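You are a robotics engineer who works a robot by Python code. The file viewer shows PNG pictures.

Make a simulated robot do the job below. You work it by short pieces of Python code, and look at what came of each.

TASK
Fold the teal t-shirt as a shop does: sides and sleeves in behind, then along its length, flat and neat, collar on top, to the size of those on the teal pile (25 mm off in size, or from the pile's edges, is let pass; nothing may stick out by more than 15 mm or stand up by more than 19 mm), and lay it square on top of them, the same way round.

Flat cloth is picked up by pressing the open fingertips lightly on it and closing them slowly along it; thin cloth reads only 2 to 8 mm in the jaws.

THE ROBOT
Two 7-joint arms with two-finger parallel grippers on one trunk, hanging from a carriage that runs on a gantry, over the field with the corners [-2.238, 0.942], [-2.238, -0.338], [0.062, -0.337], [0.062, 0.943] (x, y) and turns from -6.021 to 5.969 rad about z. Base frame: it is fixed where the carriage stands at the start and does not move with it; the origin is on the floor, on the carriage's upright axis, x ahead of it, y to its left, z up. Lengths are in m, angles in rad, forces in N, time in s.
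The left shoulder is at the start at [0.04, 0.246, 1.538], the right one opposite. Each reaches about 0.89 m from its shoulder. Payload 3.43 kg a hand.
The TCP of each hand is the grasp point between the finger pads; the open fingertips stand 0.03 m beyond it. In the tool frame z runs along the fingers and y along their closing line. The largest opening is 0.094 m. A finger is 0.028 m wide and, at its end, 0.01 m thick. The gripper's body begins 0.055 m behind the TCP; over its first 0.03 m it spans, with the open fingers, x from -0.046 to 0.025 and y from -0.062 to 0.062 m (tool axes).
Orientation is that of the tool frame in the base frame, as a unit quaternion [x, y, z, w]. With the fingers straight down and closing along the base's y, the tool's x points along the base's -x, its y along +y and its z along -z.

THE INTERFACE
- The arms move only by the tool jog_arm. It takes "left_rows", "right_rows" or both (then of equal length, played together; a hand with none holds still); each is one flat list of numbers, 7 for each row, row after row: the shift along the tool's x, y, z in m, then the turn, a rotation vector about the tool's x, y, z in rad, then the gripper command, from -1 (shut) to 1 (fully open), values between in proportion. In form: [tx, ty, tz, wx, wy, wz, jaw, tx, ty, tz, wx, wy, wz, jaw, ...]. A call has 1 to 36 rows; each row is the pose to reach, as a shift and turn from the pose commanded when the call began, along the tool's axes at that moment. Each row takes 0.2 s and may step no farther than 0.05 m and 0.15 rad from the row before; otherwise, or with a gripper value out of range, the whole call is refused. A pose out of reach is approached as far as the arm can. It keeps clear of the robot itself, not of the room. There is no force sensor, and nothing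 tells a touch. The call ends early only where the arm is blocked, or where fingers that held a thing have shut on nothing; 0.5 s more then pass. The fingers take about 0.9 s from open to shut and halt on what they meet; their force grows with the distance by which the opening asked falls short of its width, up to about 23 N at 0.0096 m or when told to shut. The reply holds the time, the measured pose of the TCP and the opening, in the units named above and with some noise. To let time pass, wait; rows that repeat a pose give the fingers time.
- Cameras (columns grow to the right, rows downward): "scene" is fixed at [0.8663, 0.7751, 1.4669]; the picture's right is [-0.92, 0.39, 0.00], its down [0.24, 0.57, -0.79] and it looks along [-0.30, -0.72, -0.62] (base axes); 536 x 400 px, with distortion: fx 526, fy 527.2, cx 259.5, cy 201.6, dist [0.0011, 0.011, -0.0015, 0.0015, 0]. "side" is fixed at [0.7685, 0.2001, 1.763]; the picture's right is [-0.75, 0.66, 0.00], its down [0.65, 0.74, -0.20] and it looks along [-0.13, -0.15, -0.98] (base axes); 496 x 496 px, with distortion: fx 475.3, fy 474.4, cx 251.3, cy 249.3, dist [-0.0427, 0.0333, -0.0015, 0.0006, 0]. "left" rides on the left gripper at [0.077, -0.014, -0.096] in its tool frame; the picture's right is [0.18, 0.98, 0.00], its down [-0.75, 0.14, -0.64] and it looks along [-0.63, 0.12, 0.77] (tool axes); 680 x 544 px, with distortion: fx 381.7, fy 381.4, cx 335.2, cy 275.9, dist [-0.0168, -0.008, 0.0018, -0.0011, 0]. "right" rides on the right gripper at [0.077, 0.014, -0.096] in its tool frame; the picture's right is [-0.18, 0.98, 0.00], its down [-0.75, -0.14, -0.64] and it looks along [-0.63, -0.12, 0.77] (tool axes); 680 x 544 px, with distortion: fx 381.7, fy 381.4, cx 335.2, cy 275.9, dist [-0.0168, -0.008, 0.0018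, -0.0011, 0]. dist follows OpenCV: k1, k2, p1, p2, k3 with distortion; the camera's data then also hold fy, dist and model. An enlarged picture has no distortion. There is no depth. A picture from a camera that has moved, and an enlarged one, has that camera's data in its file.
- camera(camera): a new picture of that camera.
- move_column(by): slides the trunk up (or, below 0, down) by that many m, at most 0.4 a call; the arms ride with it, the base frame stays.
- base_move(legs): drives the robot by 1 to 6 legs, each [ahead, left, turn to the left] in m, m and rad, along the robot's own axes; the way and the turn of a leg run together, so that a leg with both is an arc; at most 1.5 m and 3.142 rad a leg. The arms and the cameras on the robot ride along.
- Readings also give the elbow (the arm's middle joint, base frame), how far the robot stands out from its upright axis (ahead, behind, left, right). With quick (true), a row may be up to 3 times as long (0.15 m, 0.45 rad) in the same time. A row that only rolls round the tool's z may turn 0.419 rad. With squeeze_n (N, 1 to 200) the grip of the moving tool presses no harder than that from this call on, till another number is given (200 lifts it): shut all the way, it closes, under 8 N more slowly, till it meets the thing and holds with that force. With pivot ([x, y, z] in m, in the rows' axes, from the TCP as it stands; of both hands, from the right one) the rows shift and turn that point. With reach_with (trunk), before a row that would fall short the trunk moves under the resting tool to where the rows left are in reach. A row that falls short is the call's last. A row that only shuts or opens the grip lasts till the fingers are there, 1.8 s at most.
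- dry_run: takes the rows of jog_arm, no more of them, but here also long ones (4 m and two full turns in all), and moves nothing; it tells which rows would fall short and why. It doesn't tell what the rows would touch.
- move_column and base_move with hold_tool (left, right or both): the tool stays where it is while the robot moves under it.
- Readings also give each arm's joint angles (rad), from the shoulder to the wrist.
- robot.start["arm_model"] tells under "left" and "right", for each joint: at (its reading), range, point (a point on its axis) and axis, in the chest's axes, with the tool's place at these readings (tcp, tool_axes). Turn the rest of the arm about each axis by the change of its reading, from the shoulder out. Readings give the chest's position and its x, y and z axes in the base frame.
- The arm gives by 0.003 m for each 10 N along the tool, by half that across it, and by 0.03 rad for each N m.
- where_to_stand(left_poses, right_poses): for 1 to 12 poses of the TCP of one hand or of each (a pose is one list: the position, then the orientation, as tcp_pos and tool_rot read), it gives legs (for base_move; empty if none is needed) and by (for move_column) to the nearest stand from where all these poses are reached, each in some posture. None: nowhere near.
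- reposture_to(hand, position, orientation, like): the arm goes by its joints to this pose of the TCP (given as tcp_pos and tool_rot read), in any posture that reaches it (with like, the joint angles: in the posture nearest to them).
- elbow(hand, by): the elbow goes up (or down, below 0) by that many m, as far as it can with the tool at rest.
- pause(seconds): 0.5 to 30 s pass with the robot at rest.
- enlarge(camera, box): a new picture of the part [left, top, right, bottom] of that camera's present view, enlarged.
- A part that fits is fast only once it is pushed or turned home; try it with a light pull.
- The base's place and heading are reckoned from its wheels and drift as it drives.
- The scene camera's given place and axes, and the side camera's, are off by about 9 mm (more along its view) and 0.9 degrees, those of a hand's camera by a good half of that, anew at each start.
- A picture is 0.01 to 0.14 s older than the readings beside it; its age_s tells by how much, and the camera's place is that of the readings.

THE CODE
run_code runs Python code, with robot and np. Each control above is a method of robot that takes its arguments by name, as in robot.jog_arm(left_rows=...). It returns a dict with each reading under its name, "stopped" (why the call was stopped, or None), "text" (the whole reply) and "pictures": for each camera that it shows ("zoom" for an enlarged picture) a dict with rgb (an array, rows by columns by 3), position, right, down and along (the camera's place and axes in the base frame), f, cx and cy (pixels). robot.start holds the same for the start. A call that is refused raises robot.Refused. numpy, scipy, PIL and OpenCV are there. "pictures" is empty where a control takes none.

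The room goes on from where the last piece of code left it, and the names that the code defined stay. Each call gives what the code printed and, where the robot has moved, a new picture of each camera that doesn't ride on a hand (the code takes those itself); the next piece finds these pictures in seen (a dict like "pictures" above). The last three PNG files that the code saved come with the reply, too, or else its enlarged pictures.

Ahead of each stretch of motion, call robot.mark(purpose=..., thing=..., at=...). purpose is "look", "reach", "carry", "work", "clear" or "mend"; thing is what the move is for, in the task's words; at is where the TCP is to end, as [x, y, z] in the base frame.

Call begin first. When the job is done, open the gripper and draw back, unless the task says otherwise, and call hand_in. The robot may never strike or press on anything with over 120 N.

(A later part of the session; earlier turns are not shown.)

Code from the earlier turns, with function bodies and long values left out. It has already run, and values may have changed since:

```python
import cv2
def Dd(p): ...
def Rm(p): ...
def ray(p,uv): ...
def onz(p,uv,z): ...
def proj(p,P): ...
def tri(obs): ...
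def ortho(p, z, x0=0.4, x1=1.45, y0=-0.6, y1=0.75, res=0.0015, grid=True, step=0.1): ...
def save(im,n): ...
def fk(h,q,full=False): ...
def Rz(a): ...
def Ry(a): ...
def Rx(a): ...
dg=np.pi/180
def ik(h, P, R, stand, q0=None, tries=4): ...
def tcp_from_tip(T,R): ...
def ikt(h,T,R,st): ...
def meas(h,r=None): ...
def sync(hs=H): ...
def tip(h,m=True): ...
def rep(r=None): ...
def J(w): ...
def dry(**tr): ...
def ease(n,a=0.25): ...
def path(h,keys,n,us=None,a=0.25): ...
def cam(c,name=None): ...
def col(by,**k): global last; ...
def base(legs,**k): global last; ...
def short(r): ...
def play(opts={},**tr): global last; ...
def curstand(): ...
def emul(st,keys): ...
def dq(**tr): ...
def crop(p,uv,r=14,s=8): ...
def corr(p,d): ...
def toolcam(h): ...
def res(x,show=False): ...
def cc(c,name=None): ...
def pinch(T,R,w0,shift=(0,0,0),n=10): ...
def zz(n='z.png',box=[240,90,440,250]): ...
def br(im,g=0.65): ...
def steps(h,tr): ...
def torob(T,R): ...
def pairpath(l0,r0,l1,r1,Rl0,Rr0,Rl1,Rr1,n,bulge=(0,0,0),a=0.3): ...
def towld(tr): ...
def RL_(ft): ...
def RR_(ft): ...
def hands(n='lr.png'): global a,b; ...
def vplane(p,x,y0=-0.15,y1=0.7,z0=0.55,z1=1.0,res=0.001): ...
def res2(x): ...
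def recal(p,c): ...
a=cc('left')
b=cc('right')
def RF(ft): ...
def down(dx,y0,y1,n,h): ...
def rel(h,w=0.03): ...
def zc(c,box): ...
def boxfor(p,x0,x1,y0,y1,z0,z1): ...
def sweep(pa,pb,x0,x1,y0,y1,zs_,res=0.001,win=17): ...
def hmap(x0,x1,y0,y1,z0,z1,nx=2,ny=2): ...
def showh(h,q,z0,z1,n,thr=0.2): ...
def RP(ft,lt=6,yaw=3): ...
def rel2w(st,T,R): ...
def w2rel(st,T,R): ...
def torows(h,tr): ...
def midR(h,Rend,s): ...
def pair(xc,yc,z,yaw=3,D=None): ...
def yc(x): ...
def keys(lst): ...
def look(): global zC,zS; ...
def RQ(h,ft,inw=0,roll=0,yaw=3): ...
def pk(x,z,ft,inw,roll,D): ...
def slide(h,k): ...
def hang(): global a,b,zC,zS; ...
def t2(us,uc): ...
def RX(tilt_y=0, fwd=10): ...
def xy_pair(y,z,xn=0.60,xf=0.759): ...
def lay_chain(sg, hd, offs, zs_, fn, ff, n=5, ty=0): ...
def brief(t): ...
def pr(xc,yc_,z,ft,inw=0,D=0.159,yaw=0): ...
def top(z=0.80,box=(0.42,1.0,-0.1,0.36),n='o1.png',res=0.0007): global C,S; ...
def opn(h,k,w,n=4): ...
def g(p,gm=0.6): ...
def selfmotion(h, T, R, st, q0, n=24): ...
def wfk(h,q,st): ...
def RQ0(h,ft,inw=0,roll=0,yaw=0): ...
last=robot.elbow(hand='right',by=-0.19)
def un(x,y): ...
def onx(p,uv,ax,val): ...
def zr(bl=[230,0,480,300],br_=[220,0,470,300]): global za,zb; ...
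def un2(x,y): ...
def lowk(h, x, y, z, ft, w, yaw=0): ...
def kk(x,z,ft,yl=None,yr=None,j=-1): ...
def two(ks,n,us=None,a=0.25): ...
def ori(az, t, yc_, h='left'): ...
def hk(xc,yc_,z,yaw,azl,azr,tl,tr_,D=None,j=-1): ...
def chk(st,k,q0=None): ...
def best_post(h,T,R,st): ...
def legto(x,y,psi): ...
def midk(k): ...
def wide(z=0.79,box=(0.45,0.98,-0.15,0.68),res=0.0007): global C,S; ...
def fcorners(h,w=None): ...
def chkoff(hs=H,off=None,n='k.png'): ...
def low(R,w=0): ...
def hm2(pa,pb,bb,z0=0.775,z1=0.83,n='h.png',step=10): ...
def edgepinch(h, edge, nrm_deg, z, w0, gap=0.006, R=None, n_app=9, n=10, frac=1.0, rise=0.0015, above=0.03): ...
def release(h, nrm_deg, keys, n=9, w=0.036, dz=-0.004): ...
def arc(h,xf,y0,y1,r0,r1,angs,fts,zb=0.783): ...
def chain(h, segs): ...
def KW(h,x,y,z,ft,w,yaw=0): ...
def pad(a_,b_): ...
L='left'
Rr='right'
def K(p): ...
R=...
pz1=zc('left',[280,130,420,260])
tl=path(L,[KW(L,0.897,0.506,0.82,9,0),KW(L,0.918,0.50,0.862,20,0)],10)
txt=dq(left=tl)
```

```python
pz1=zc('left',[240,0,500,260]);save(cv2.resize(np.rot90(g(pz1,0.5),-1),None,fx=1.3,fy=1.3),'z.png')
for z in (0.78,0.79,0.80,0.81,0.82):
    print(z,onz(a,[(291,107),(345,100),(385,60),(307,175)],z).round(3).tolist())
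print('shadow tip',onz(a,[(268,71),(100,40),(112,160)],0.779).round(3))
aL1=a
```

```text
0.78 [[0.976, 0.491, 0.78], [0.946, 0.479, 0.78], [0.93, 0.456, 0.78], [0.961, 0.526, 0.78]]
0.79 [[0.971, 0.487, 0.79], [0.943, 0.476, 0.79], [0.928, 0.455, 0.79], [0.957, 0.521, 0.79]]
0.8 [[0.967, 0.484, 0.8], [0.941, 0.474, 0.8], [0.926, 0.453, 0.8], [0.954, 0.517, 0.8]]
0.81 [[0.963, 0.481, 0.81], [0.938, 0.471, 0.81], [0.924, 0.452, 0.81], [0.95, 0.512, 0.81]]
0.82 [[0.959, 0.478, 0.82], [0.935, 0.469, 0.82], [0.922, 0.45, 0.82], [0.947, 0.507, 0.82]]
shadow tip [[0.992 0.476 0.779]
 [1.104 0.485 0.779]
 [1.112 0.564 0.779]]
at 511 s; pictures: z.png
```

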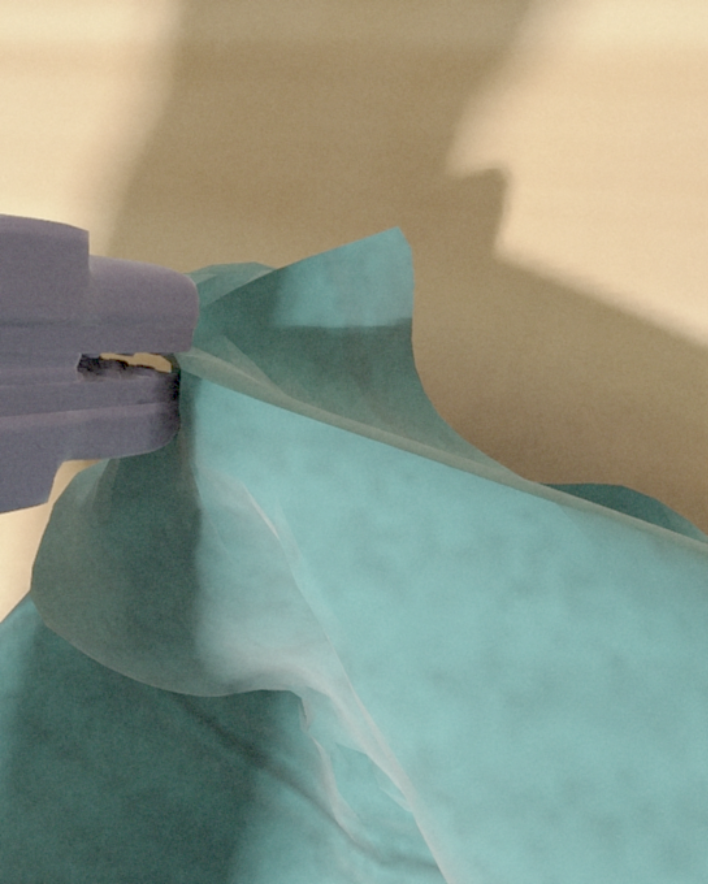

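```python
tl=chain(L,[([KW(L,0.905,0.50,0.828,21,0),KW(L,0.884,0.50,0.806,20,0)],8),[KW(L,0.884,0.50,0.807,20,0.016),KW(L,0.884,0.50,0.811,19,0.022)],([KW(L,0.89,0.495,0.835,14,0.032),KW(L,0.908,0.48,0.85,8,0.036)],7)])
txt=dq(left=tl);print(steps(L,tl),brief(txt))
if 'every row' in txt:
    robot.mark(purpose='mend',thing='far sleeve of the teal t-shirt (lay the tip out for a regrip)',at=list(tcp_from_tip(tl[7][0],tl[7][1])))
    play(left=tl);rep();hands()
    pz1=zc('left',[240,0,520,280]);save(cv2.resize(np.rot90(g(pz1,0.5),-1),None,fx=1.3,fy=1.3),'z.png')
    save(br(ortho(a,0.79,0.80,1.0,0.38,0.60,0.0003,step=0.02),0.55),'o1.png')
```

```text
(np.float64(0.0108), 0.036) every row is in reach
t 515.5 stopped None base [0.0583, 0.288, -0.713] chest [0.0572, 0.2878, 1.2768] out [0.67, 0.09, 0.75, 0.32]
  left tip [0.9079 0.4804 0.8506] err [-0.1  0.4  0.6] rot err [-0.     0.001  0.   ] w 0.0346 q [0.641, 0.539, 0.606, 0.85, -0.148, -1.524, 1.648] el [0.516, 0.466, 1.066]
  right tip [ 0.646  -0.018   0.8679] err [ 0.2 -0.1  0.3] rot err [0. 0. 0.] w 0.0356 q [0.81, -0.262, -0.578, 0.834, -0.571, -1.038, -1.056] el [0.184, -0.011, 1.073]
at 515 s; pictures: scene, side, lr.png, z.png, o1.png
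```

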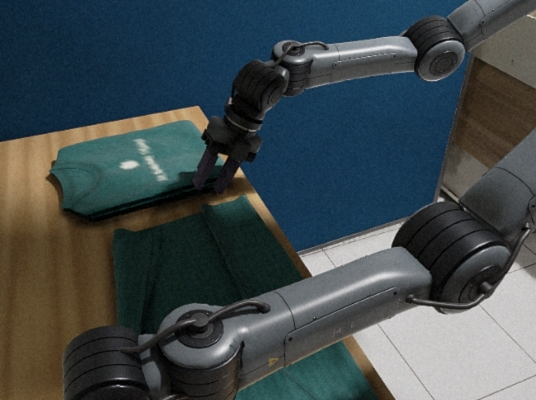

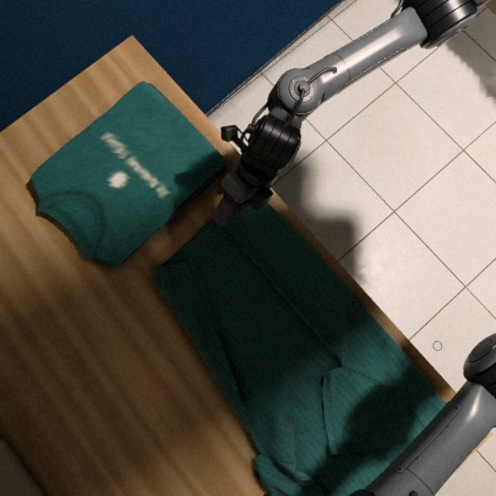

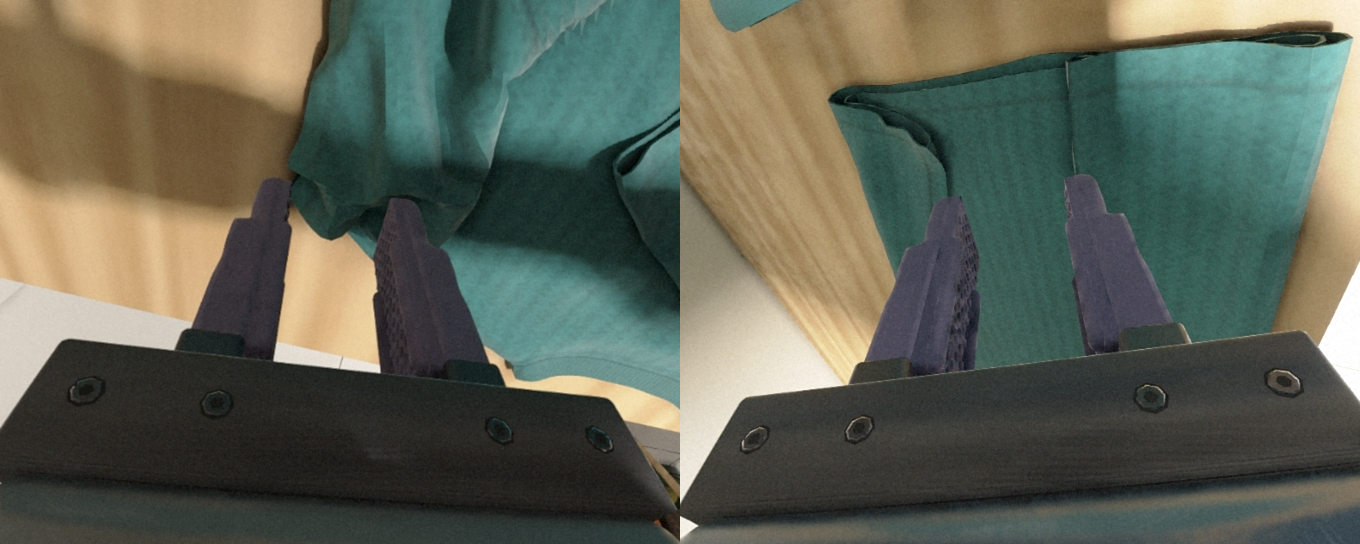

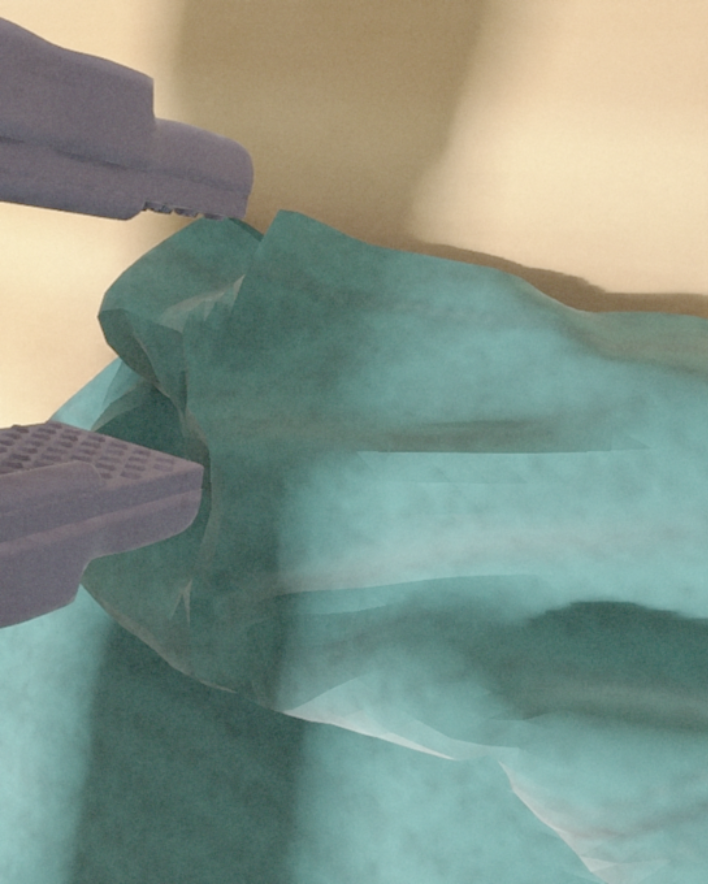

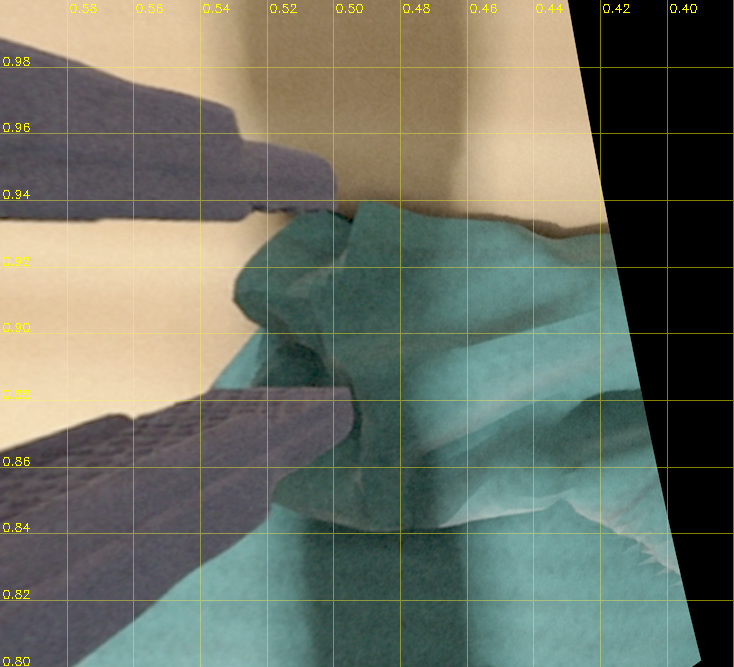

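```python
pz1=zc('left',[265,110,385,260]);save(cv2.resize(np.rot90(g(pz1,0.45),-1),None,fx=1.3,fy=1.3),'z.png')
S=cc('side');pS=zc('side',[230,420,306,496]);save(g(pS,0.5),'c.png')
for ft in (4,6,8,10):
    R=RQ0(L,ft);tl=edgepinch(L,(0.938,0.497),0,0.785,0.036,gap=0.010,R=R,n_app=8,n=9);print(ft,brief(dq(left=tl)))
```

```text
4 left hand : row 5, 6, 7, 8, 9, 10, 11, 12, 13, 14, 15, 16, 17, 18, 19 (row 5: the arm
6 left hand : row 6, 7, 8, 9, 10, 11, 12, 13 (row 6: the arm is stretched; short by 0.0
8 left hand : row 7, 8, 9 (row 7: the arm is stretched; short by 0.006 m and 0.0 rad; a
10 every row is in reach
at 515 s; pictures: scene, side, z.png, c.png
```

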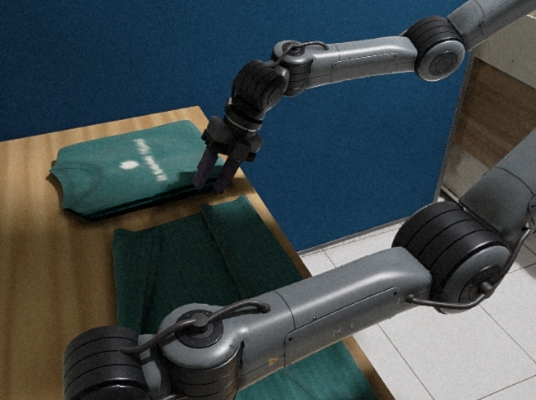

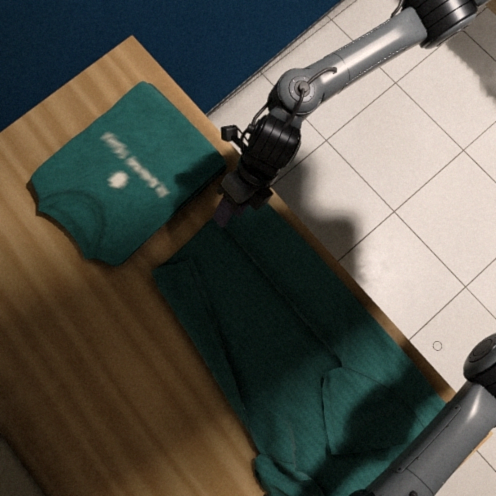

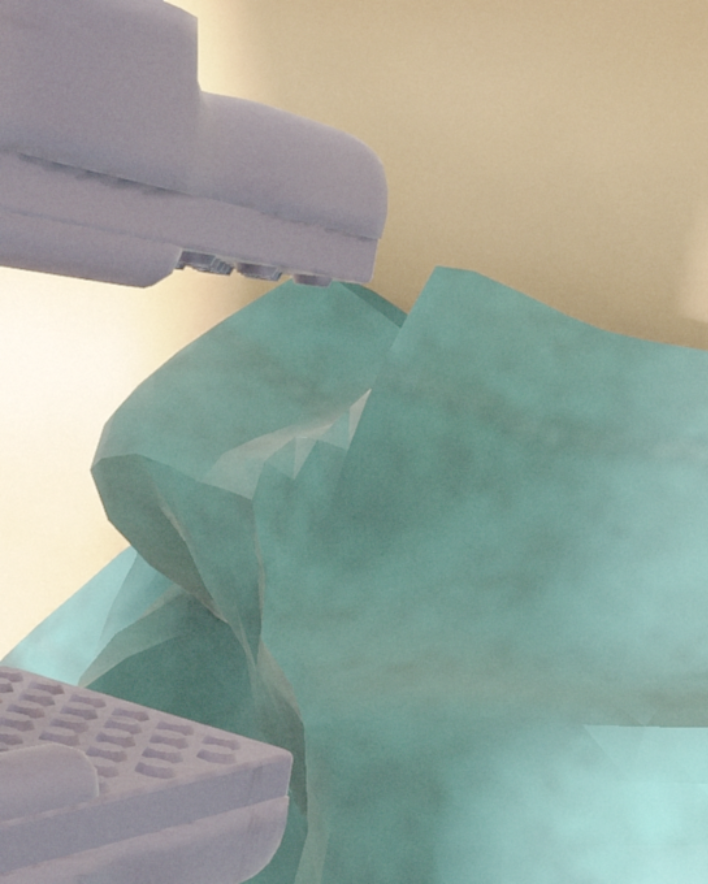

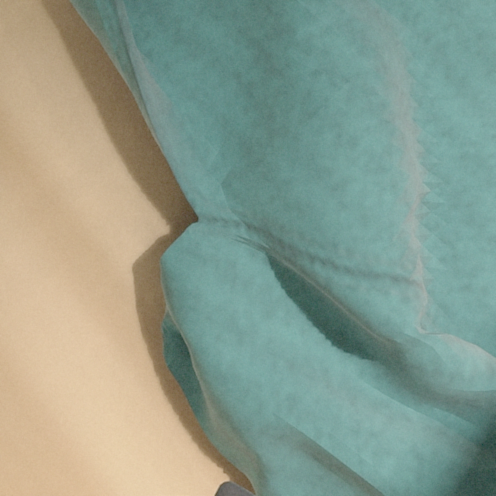

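```python
R=RQ0(L,10)
tl=edgepinch(L,(0.938,0.494),0,0.7872,0.036,gap=0.010,R=R,n_app=8,n=9,rise=-0.002)
tl+=[tl[-1]]*2
txt=dq(left=tl);print(steps(L,tl),brief(txt))
if 'every row' in txt:
    robot.mark(purpose='reach',thing='tip of the far sleeve of the teal t-shirt',at=list(tcp_from_tip(tl[-1][0],R)))
    play(left=tl);rep()
    if last['left_grip_width']>0.0015:
        tl=path(L,[KW(L,0.925,0.488,0.82,16,0),KW(L,0.945,0.475,0.872,30,0)],9)
        txt=dq(left=tl);print(steps(L,tl),brief(txt))
        if 'every row' in txt:
            robot.mark(purpose='work',thing='far side and sleeve of the teal t-shirt (fold in)',at=list(tcp_from_tip(tl[-1][0],tl[-1][1])))
            play(left=tl);rep()
    hands()
    pz1=zc('left',[240,0,520,280]);save(cv2.resize(np.rot90(g(pz1,0.5),-1),None,fx=1.3,fy=1.3),'z.png')
```

```text
(np.float64(0.012), 0.01) every row is in reach
t 519.7 stopped None base [0.0583, 0.288, -0.713] chest [0.0574, 0.2878, 1.2768] out [0.67, 0.09, 0.76, 0.32]
  left tip [0.9141 0.4942 0.7856] err [0.  0.1 0.4] rot err [ 0.004 -0.002  0.002] w 0.0036 q [0.653, 0.572, 0.585, 0.618, -0.117, -1.279, 1.611] el [0.521, 0.473, 1.074]
  right tip [ 0.6463 -0.0179  0.868 ] err [ 0.5 -0.1  0.4] rot err [ 0.002  0.001 -0.001] w 0.0356 q [0.81, -0.264, -0.578, 0.834, -0.571, -1.038, -1.056] el [0.184, -0.011, 1.073]
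(np.float64(0.0127), 0.057) every row is in reach
t 522.0 stopped None base [0.0583, 0.288, -0.713] chest [0.0571, 0.2878, 1.2758] out [0.67, 0.09, 0.74, 0.32]
  left tip [0.9446 0.4754 0.8721] err [-0.4  0.4  0.1] rot err [-0.001  0.     0.003] w 0.0032 q [0.473, 0.449, 0.658, 1.131, -0.173, -1.241, 1.696] el [0.475, 0.468, 1.023]
  right tip [ 0.6459 -0.0179  0.8679] err [ 0.1 -0.1  0.3] rot err [ 0.002  0.001 -0.001] w 0.0356 q [0.81, -0.264, -0.576, 0.836, -0.572, -1.04, -1.056] el [0.184, -0.011, 1.072]
at 523 s; pictures: scene, side, lr.png, z.png
```

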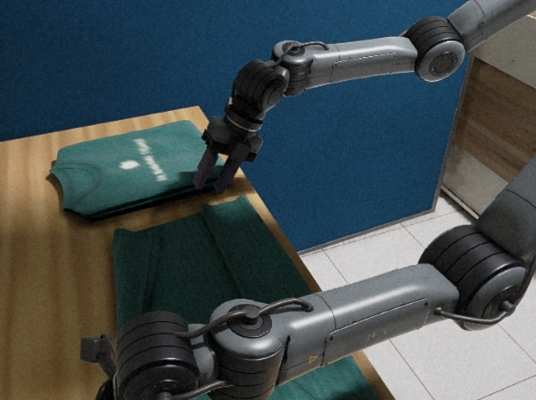

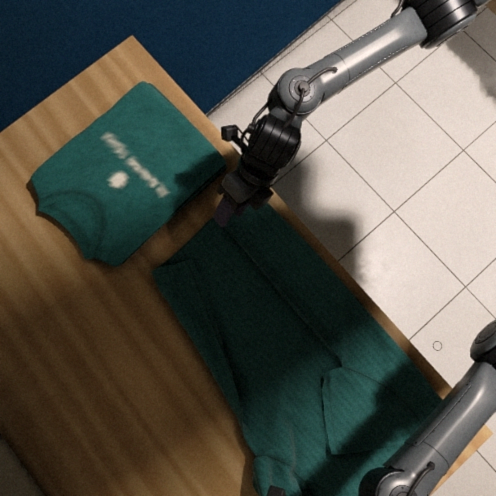

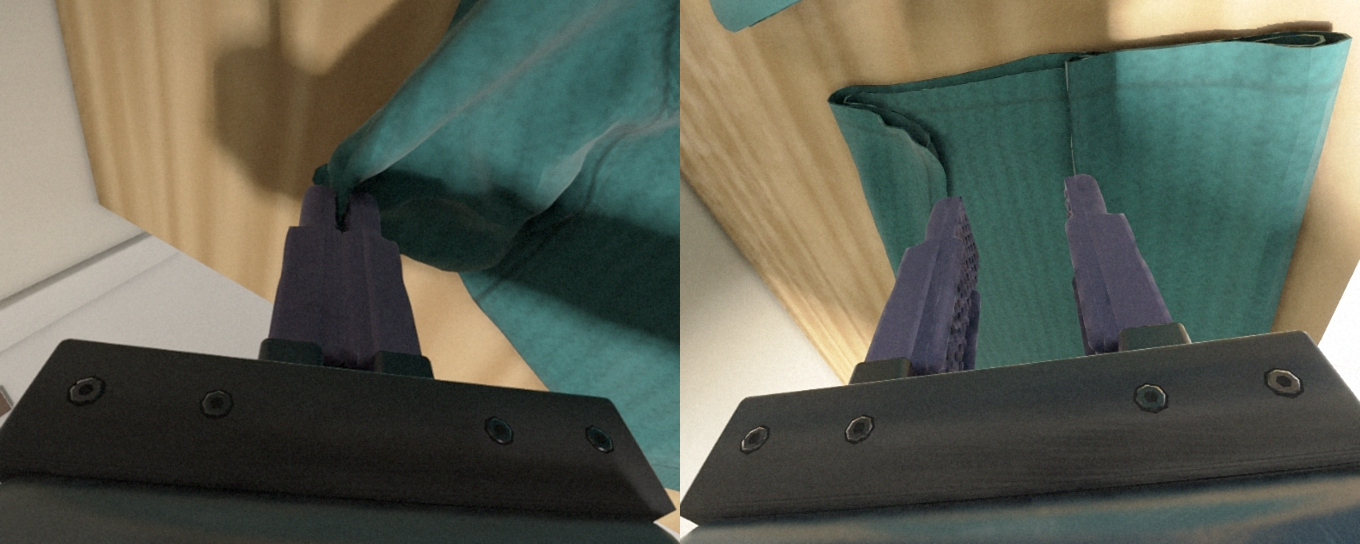

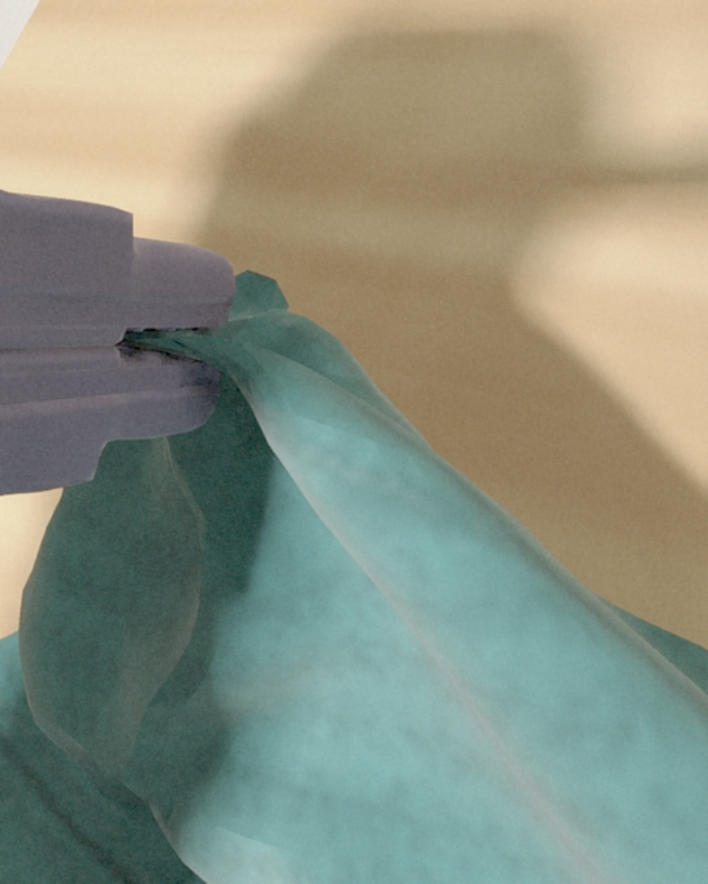

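```python
tl=path(L,[KW(L,0.985,0.465,0.875,42,0),KW(L,1.012,0.458,0.862,50,0)],9)
txt=dq(left=tl);print(steps(L,tl),brief(txt))
if 'every row' in txt:
    robot.mark(purpose='work',thing='far sleeve of the teal t-shirt (draw it out)',at=list(tcp_from_tip(tl[-1][0],tl[-1][1])))
    play(left=tl);rep()
    wide(0.79,(0.5,1.05,-0.15,0.68));hands()
```

```text
(np.float64(0.01), 0.052) every row is in reach
t 524.9 stopped None base [0.0583, 0.288, -0.713] chest [0.057, 0.2877, 1.2758] out [0.67, 0.09, 0.77, 0.32]
  left tip [1.0116 0.4584 0.8615] err [-0.5  0.4 -0.6] rot err [ 0.001 -0.004 -0.003] w 0.0032 q [0.496, 0.461, 0.562, 0.929, -0.056, -0.71, 1.67] el [0.481, 0.464, 1.028]
  right tip [ 0.6458 -0.018   0.8678] err [ 0.  -0.2  0.2] rot err [ 0.002  0.001 -0.001] w 0.0356 q [0.81, -0.264, -0.576, 0.836, -0.572, -1.04, -1.056] el [0.184, -0.011, 1.072]
at 526 s; pictures: scene, side, o1.png, c.png, lr.png
```

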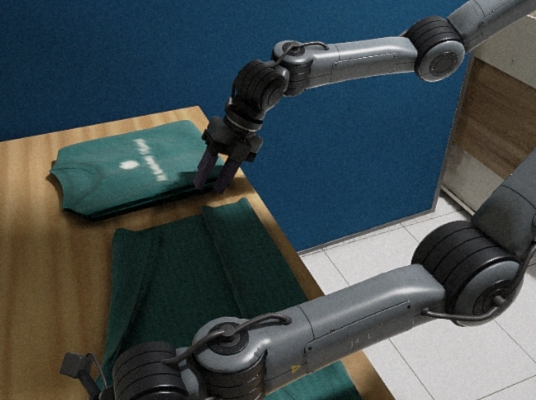

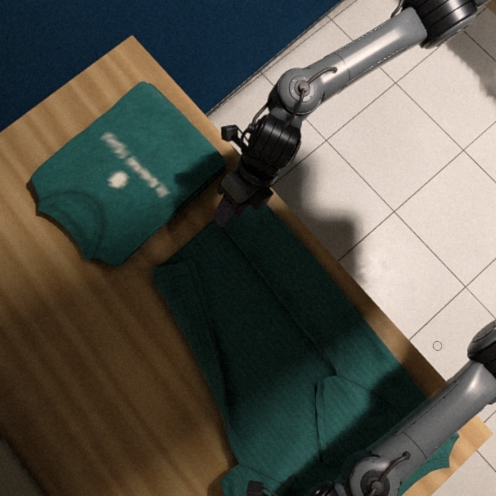

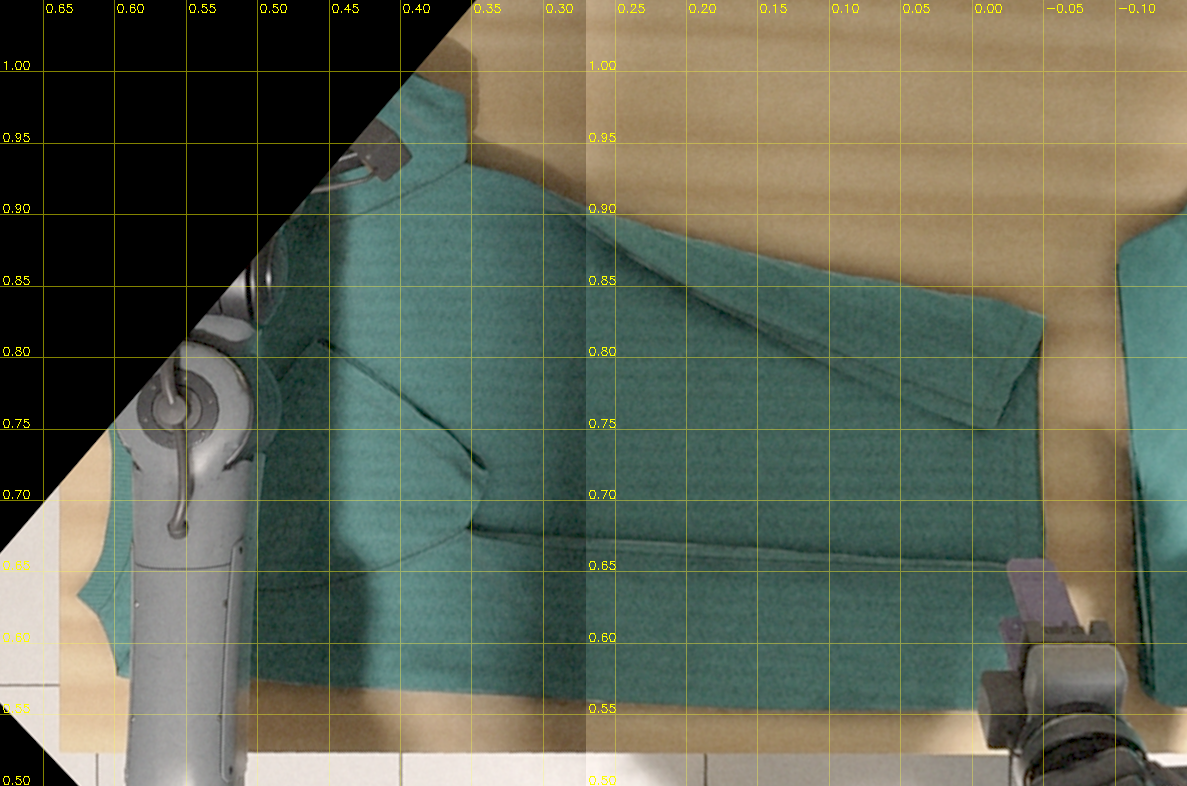

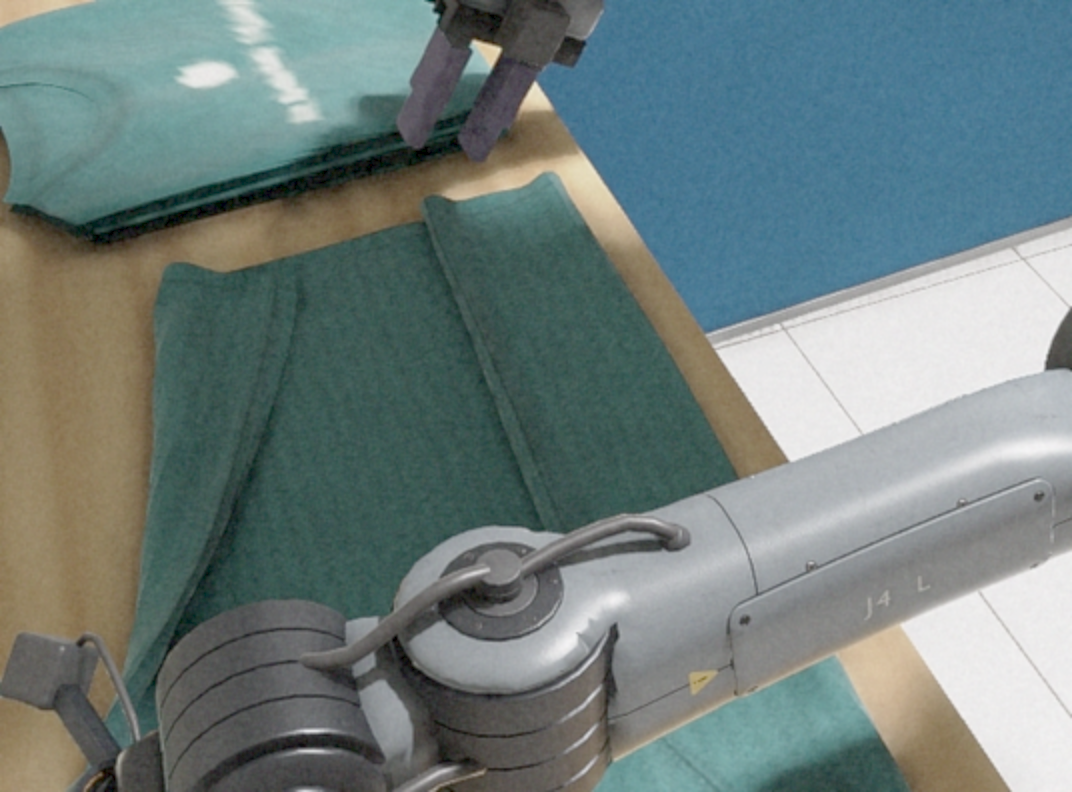

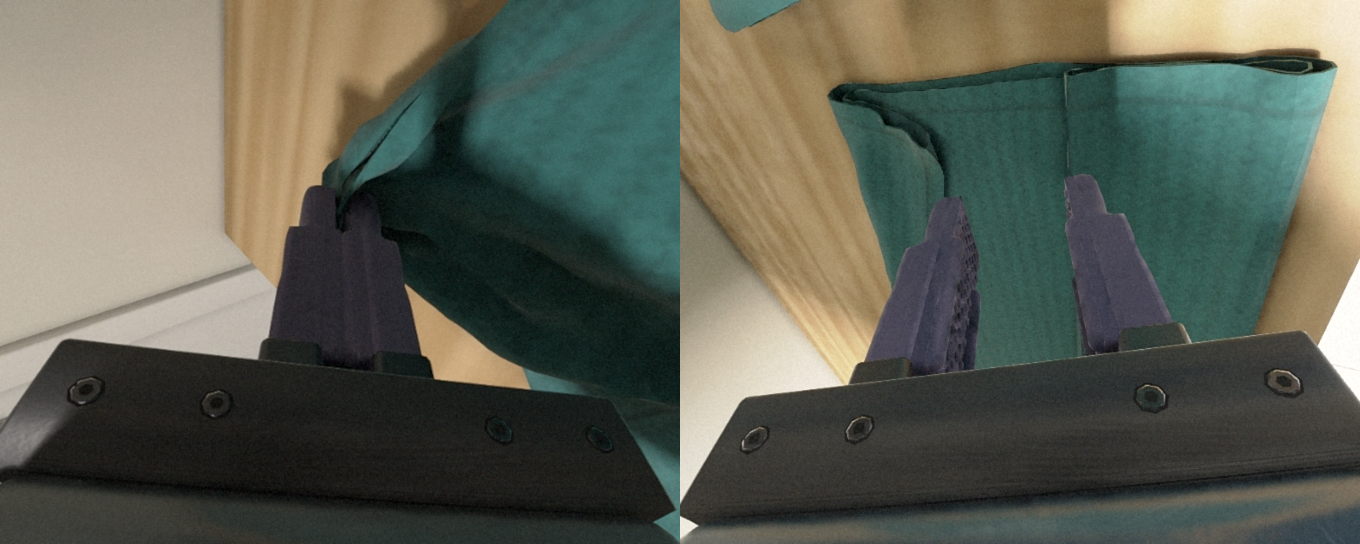

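```python
for st in ((0.057,0.26,0.0,1.276),(0.057,0.24,0.15,1.276),(0.057,0.22,0.3,1.276)):
    print(st)
    for h,T,ft in (('left',(0.765,0.458,0.935),32),('left',(0.70,0.458,0.88),20),('left',(0.65,0.458,0.805),10),('right',(0.646,-0.018,0.868),30),('right',(0.762,0.0,0.786),-4),('right',(0.762,0.0,0.786),0),('right',(0.745,-0.035,0.80),8)):
        print('  ',h,T,ft,best_post(h,T,RQ0(h,ft),st)[1:])
```

```text
(0.057, 0.26, 0.0, 1.276)
   left (0.765, 0.458, 0.935) 32 (0.53, np.float64(0.0), [0.33, 0.55, 1.03])
   left (0.7, 0.458, 0.88) 20 (0.41, np.float64(0.0), [0.3, 0.51, 1.01])
   left (0.65, 0.458, 0.805) 10 (0.4, np.float64(0.0), [0.28, 0.51, 0.99])
   right (0.646, -0.018, 0.868) 30 (0.51, np.float64(0.0), [0.21, -0.03, 0.96])
   right (0.762, 0.0, 0.786) -4 (0.15, np.float64(0.0165), [0.41, 0.01, 1.15])
   right (0.762, 0.0, 0.786) 0 (0.16, np.float64(0.0086), [0.41, 0.01, 1.14])
   right (0.745, -0.035, 0.8) 8 (0.58, np.float64(0.0), [0.37, -0.04, 1.08])
(0.057, 0.24, 0.15, 1.276)
   left (0.765, 0.458, 0.935) 32 (0.48, np.float64(0.0), [0.32, 0.54, 1.06])
   left (0.7, 0.458, 0.88) 20 (0.4, np.float64(0.0), [0.3, 0.52, 1.03])
   left (0.65, 0.458, 0.805) 10 (0.39, np.float64(0.0), [0.28, 0.51, 1.02])
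   right (0.646, -0.018, 0.868) 30 (0.46, np.float64(0.0), [0.22, -0.02, 0.95])
   right (0.762, 0.0, 0.786) -4 (0.37, np.float64(0.0001), [0.43, 0.0, 1.11])
   right (0.762, 0.0, 0.786) 0 (0.56, np.float64(0.0), [0.41, -0.01, 1.08])
   right (0.745, -0.035, 0.8) 8 (0.6, np.float64(0.0), [0.38, -0.05, 1.04])
(0.057, 0.22, 0.3, 1.276)
   left (0.765, 0.458, 0.935) 32 (0.39, np.float64(0.0), [0.31, 0.53, 1.11])
   left (0.7, 0.458, 0.88) 20 (0.35, np.float64(0.0), [0.29, 0.52, 1.08])
   left (0.65, 0.458, 0.805) 10 (0.34, np.float64(0.0), [0.28, 0.52, 1.06])
   right (0.646, -0.018, 0.868) 30 (0.39, np.float64(0.0), [0.22, 0.01, 0.94])
   right (0.762, 0.0, 0.786) -4 (0.53, np.float64(0.0), [0.45, -0.03, 1.08])
   right (0.762, 0.0, 0.786) 0 (0.54, np.float64(0.0), [0.43, -0.04, 1.06])
   right (0.745, -0.035, 0.8) 8 (0.47, np.float64(0.0), [0.38, -0.04, 1.01])
at 526 s; pictures: none, as the robot has not moved
```

```python
tl=path(L,[KW(L,0.965,0.458,0.912,46,0),KW(L,0.885,0.458,0.948,39,0),KW(L,0.795,0.458,0.943,34,0)],12)
txt=dq(left=tl);print(steps(L,tl),brief(txt))
if 'every row' in txt:
    robot.mark(purpose='work',thing='far side and sleeve of the teal t-shirt (fold in)',at=list(tcp_from_tip(tl[-1][0],tl[-1][1])))
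    if play(left=tl):
        robot.mark(purpose='reach',thing='far hem corner of the teal t-shirt',at=[0.76,0.0,0.816])
        base([legto(0.055,0.24,0.18)],hold_tool='both')
    rep()
    wide(0.79,(0.5,1.0,-0.15,0.68));hands()
```

```text
(np.float64(0.027), 0.036) every row is in reach
base None
t 536.5 stopped None base [0.0549, 0.2371, 0.177] chest [0.0539, 0.2395, 1.2759] out [0.78, 0.09, 0.31, 0.45]
  left tip [0.7961 0.4558 0.9428] err [0. 0. 0.] rot err [0. 0. 0.] w 0.0032 q [0.812, -0.096, -0.236, 1.016, -0.162, -1.229, 1.833] el [0.318, 0.495, 1.066]
  right tip [ 0.6457 -0.0196  0.8675] err [0. 0. 0.] rot err [0. 0. 0.] w 0.0356 q [0.154, 0.056, 0.396, 1.847, -0.979, -1.443, -0.798] el [0.22, -0.013, 0.947]
at 537 s; pictures: scene, side, o1.png, c.png, lr.png
```

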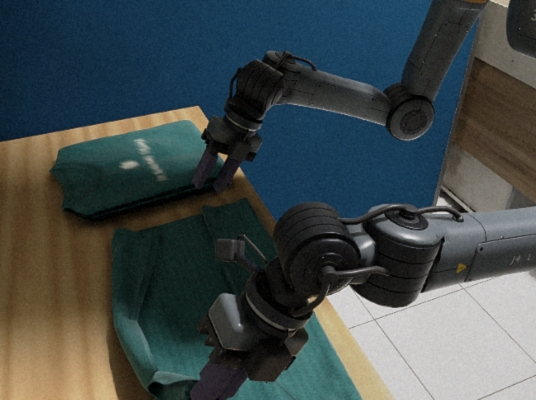

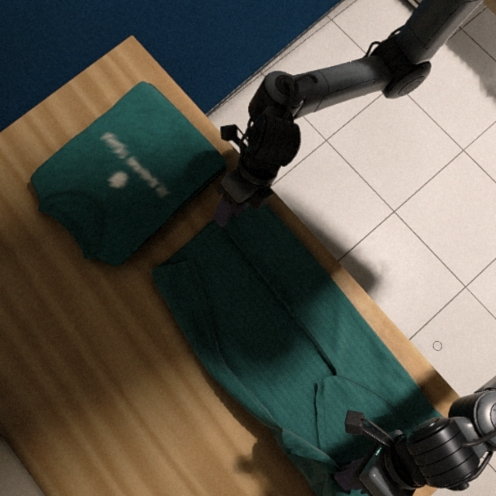

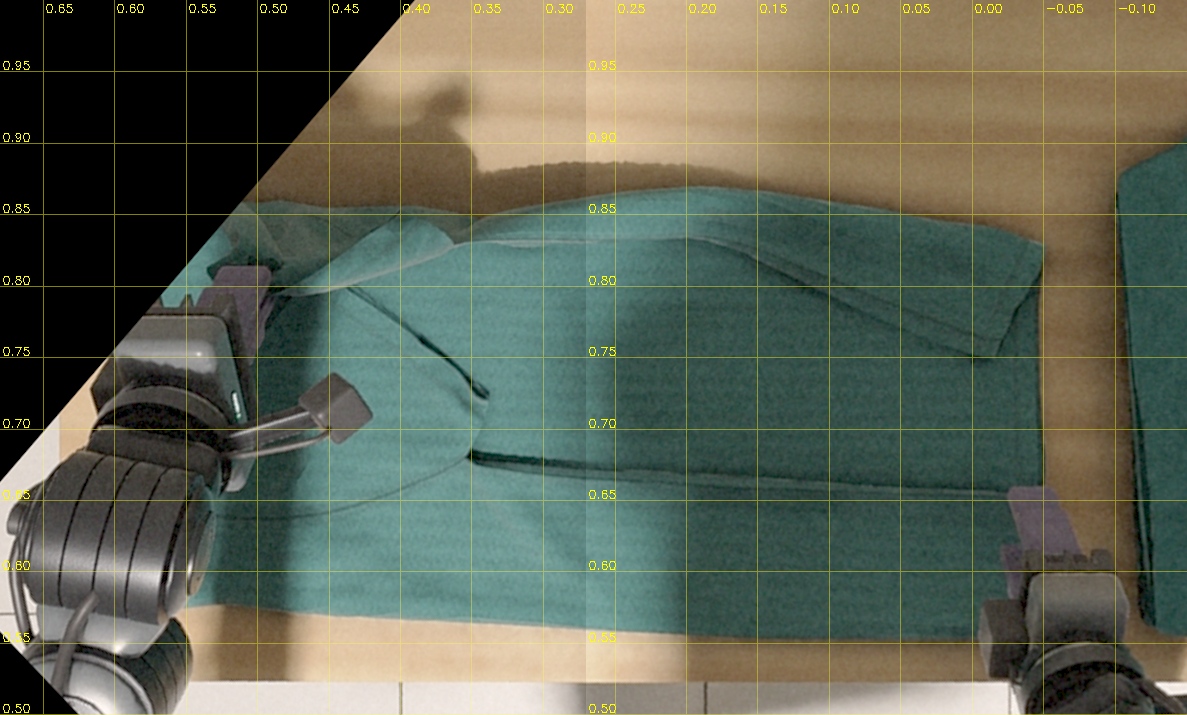

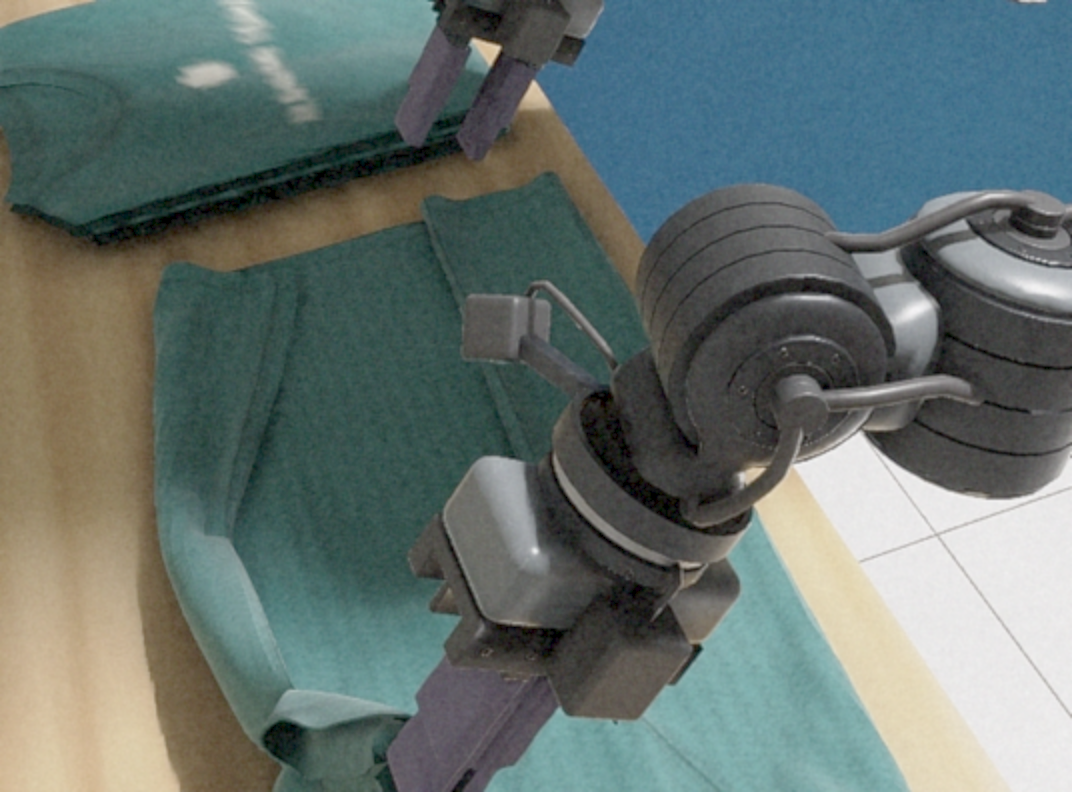

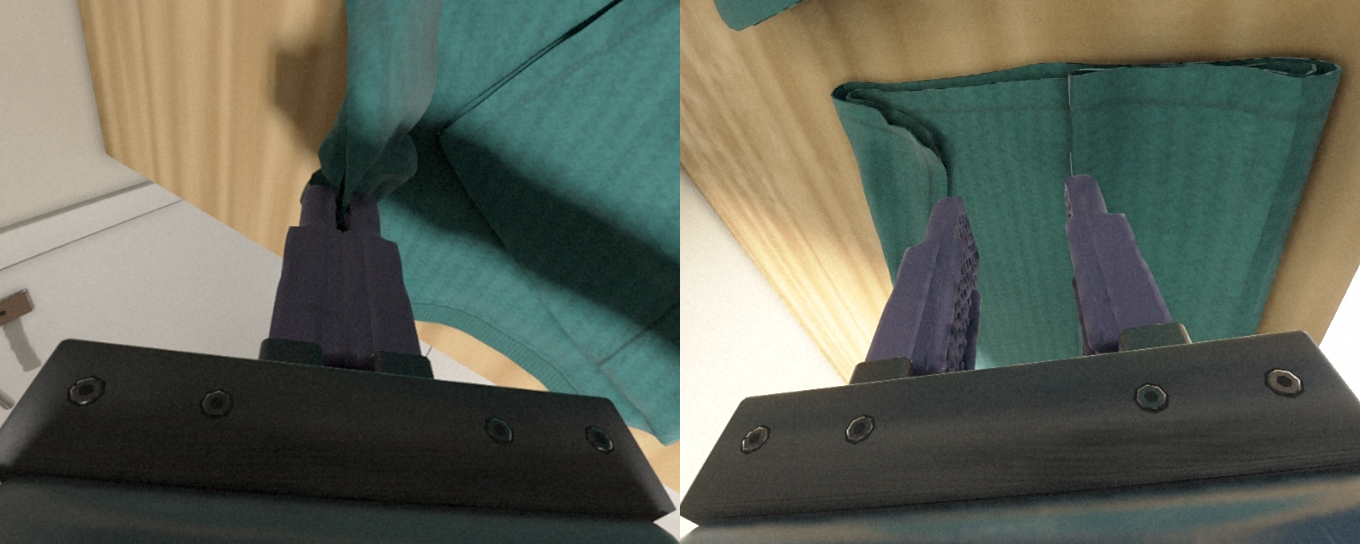

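```python
trr=path(Rr,[KW(Rr,0.72,-0.008,0.85,10,0.036),KW(Rr,0.763,0.002,0.82,-3,0.036)],9)
txt=dq(right=trr);print(steps(Rr,trr),brief(txt))
if 'every row' in txt:
    play(right=trr);rep();hands()
    save(br(ortho(b,0.79,0.62,0.86,-0.08,0.10,0.0003,step=0.02),0.5),'o1.png')
    S=cc('side');pS=zc('side',boxfor(S,0.62,0.86,-0.08,0.10,0.79,0.79));save(br(ortho(pS,0.79,0.62,0.86,-0.08,0.10,0.0003,step=0.02),0.5),'c.png')
```

```text
(np.float64(0.0208), 0.083) every row is in reach
t 538.7 stopped None base [0.0549, 0.2371, 0.177] chest [0.0537, 0.2395, 1.2758] out [0.78, 0.09, 0.31, 0.46]
  left tip [0.7958 0.456  0.9426] err [-0.3  0.2 -0.2] rot err [0. 0. 0.] w 0.0032 q [0.812, -0.096, -0.236, 1.016, -0.162, -1.229, 1.833] el [0.318, 0.495, 1.066]
  right tip [0.763  0.0013 0.8199] err [ 0.  -0.7 -0.1] rot err [ 0.001 -0.    -0.   ] w 0.0356 q [0.942, 0.213, 0.11, 0.513, -0.607, -1.513, -1.028] el [0.43, -0.02, 1.107]
at 539 s; pictures: scene, side, lr.png, o1.png, c.png
```

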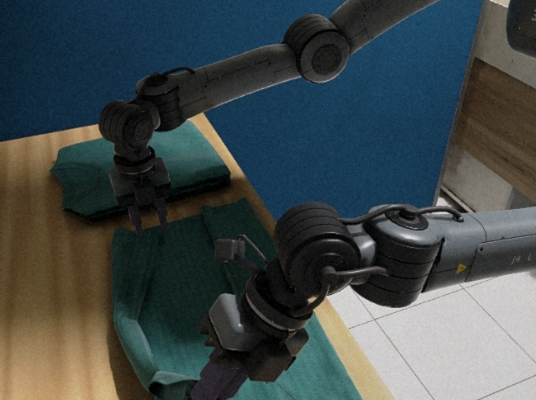

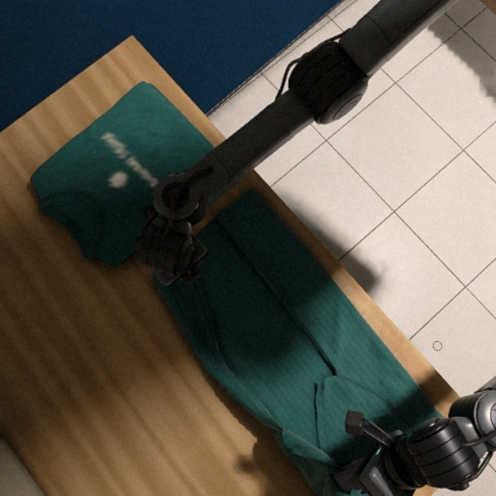

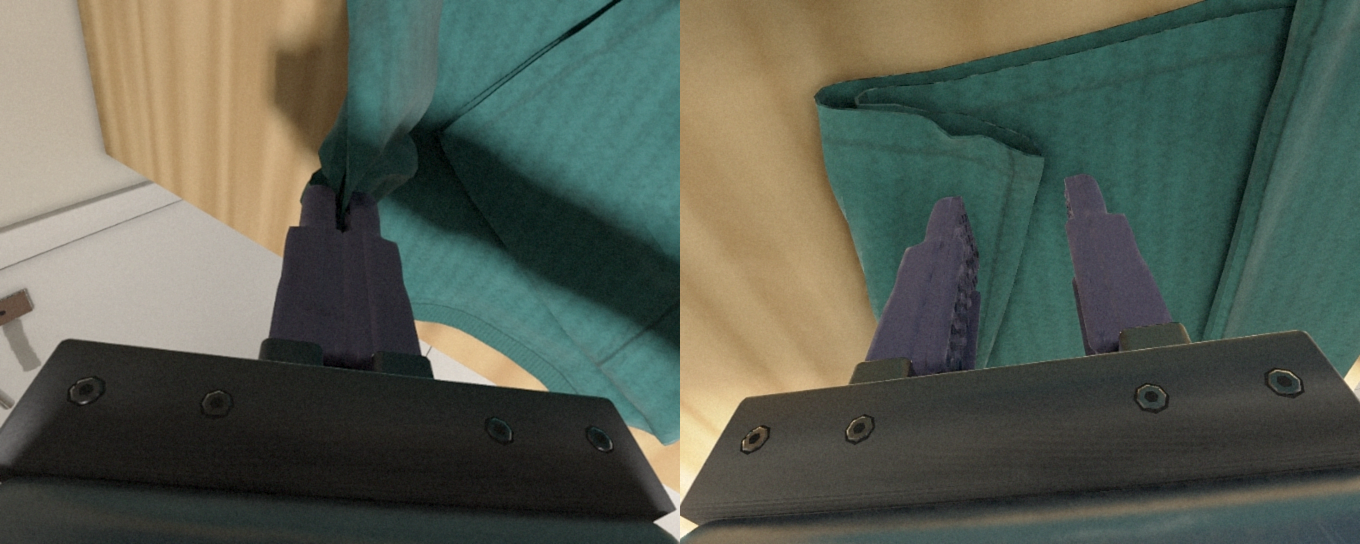

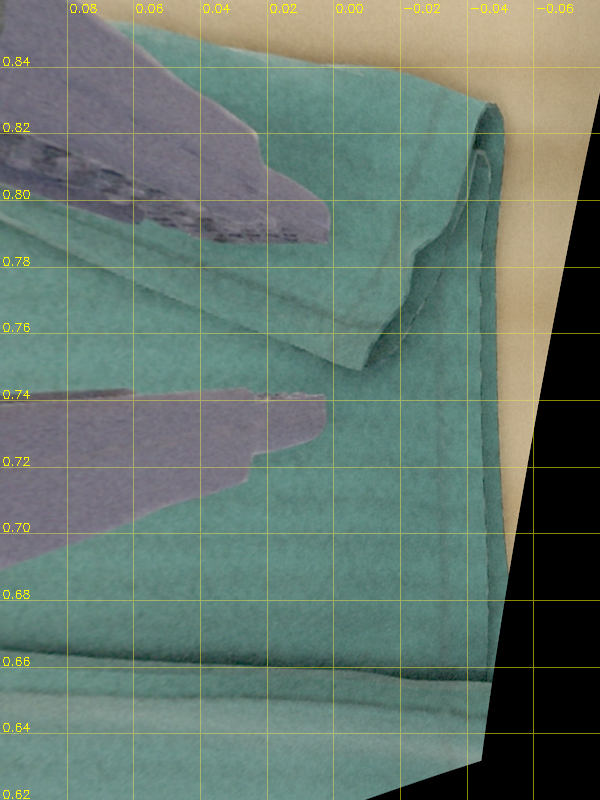

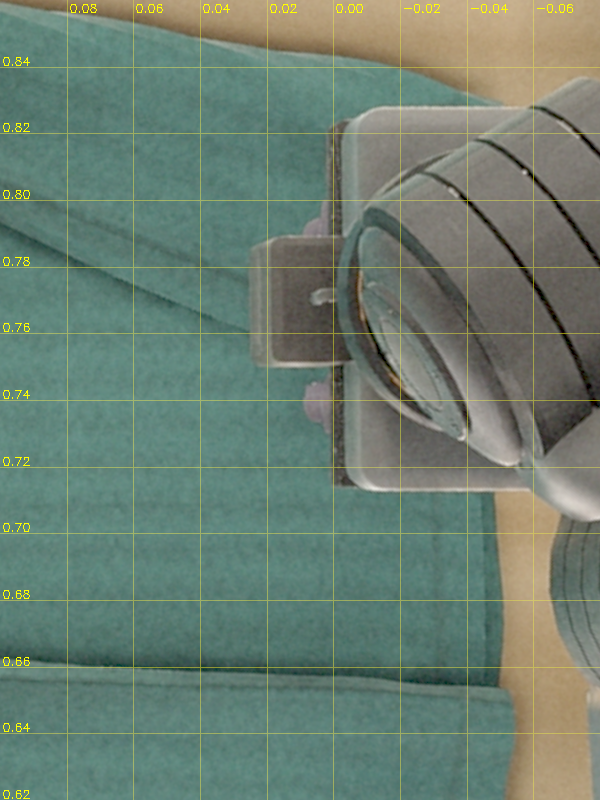

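```python
R=RQ0(Rr,-2,0,0,-20)
T=np.array([0.754,0.002,0.7866]);d=np.array([np.cos(160*dg),np.sin(160*dg),0]);T=T+d*(0.006-0.018)
trr=path(Rr,[(T+[0,0,0.016],R,J(0.036)),(T,R,J(0.036))],6)+pinch(T,R,0.036,-d*0.016+[0,0,0.0015],9)[1:]
trr+=[trr[-1]]
txt=dq(right=trr);print(steps(Rr,trr),brief(txt))
if 'every row' in txt:
    play(right=trr);rep()
    if last['right_grip_width']>0.0015:
        k=(tip(Rr,False)+[-0.004,-0.010,0.016],RQ0(Rr,2,0,0,-15),-1)
        robot.mark(purpose='work',thing='far side of the teal t-shirt (fold in)',at=list(tcp_from_tip(k[0],k[1])))
        play(right=path(Rr,[k],4));rep()
    hands()
```

```text
(np.float64(0.0071), 0.14) every row is in reach
t 543.1 stopped None base [0.0549, 0.2371, 0.177] chest [0.0539, 0.2396, 1.2766] out [0.78, 0.09, 0.31, 0.46]
  left tip [0.7961 0.4561 0.9428] err [0.  0.3 0. ] rot err [0. 0. 0.] w 0.0032 q [0.81, -0.096, -0.236, 1.016, -0.162, -1.227, 1.833] el [0.318, 0.496, 1.0669]
  right tip [ 0.7784 -0.008   0.7892] err [-1.9 -0.6  1.1] rot err [ 0.004  0.    -0.004] w 0.0032 q [1.065, 0.173, 0.108, 0.208, -0.009, -1.314, -1.239] el [0.448, -0.004, 1.142]
t 544.3 stopped None base [0.0549, 0.2371, 0.177] chest [0.0539, 0.2395, 1.2759] out [0.78, 0.09, 0.31, 0.47]
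  left tip [0.7961 0.456  0.9428] err [0.  0.2 0. ] rot err [0. 0. 0.] w 0.0032 q [0.812, -0.096, -0.236, 1.016, -0.162, -1.229, 1.833] el [0.318, 0.495, 1.066]
  right tip [ 0.7757 -0.018   0.8039] err [-0.5 -0.3 -0.2] rot err [-0.003  0.004 -0.002] w 0.0032 q [0.836, 0.166, 0.126, 0.667, -0.079, -1.485, -1.262] el [0.41, -0.009, 1.075]
at 545 s; pictures: scene, side, lr.png
```

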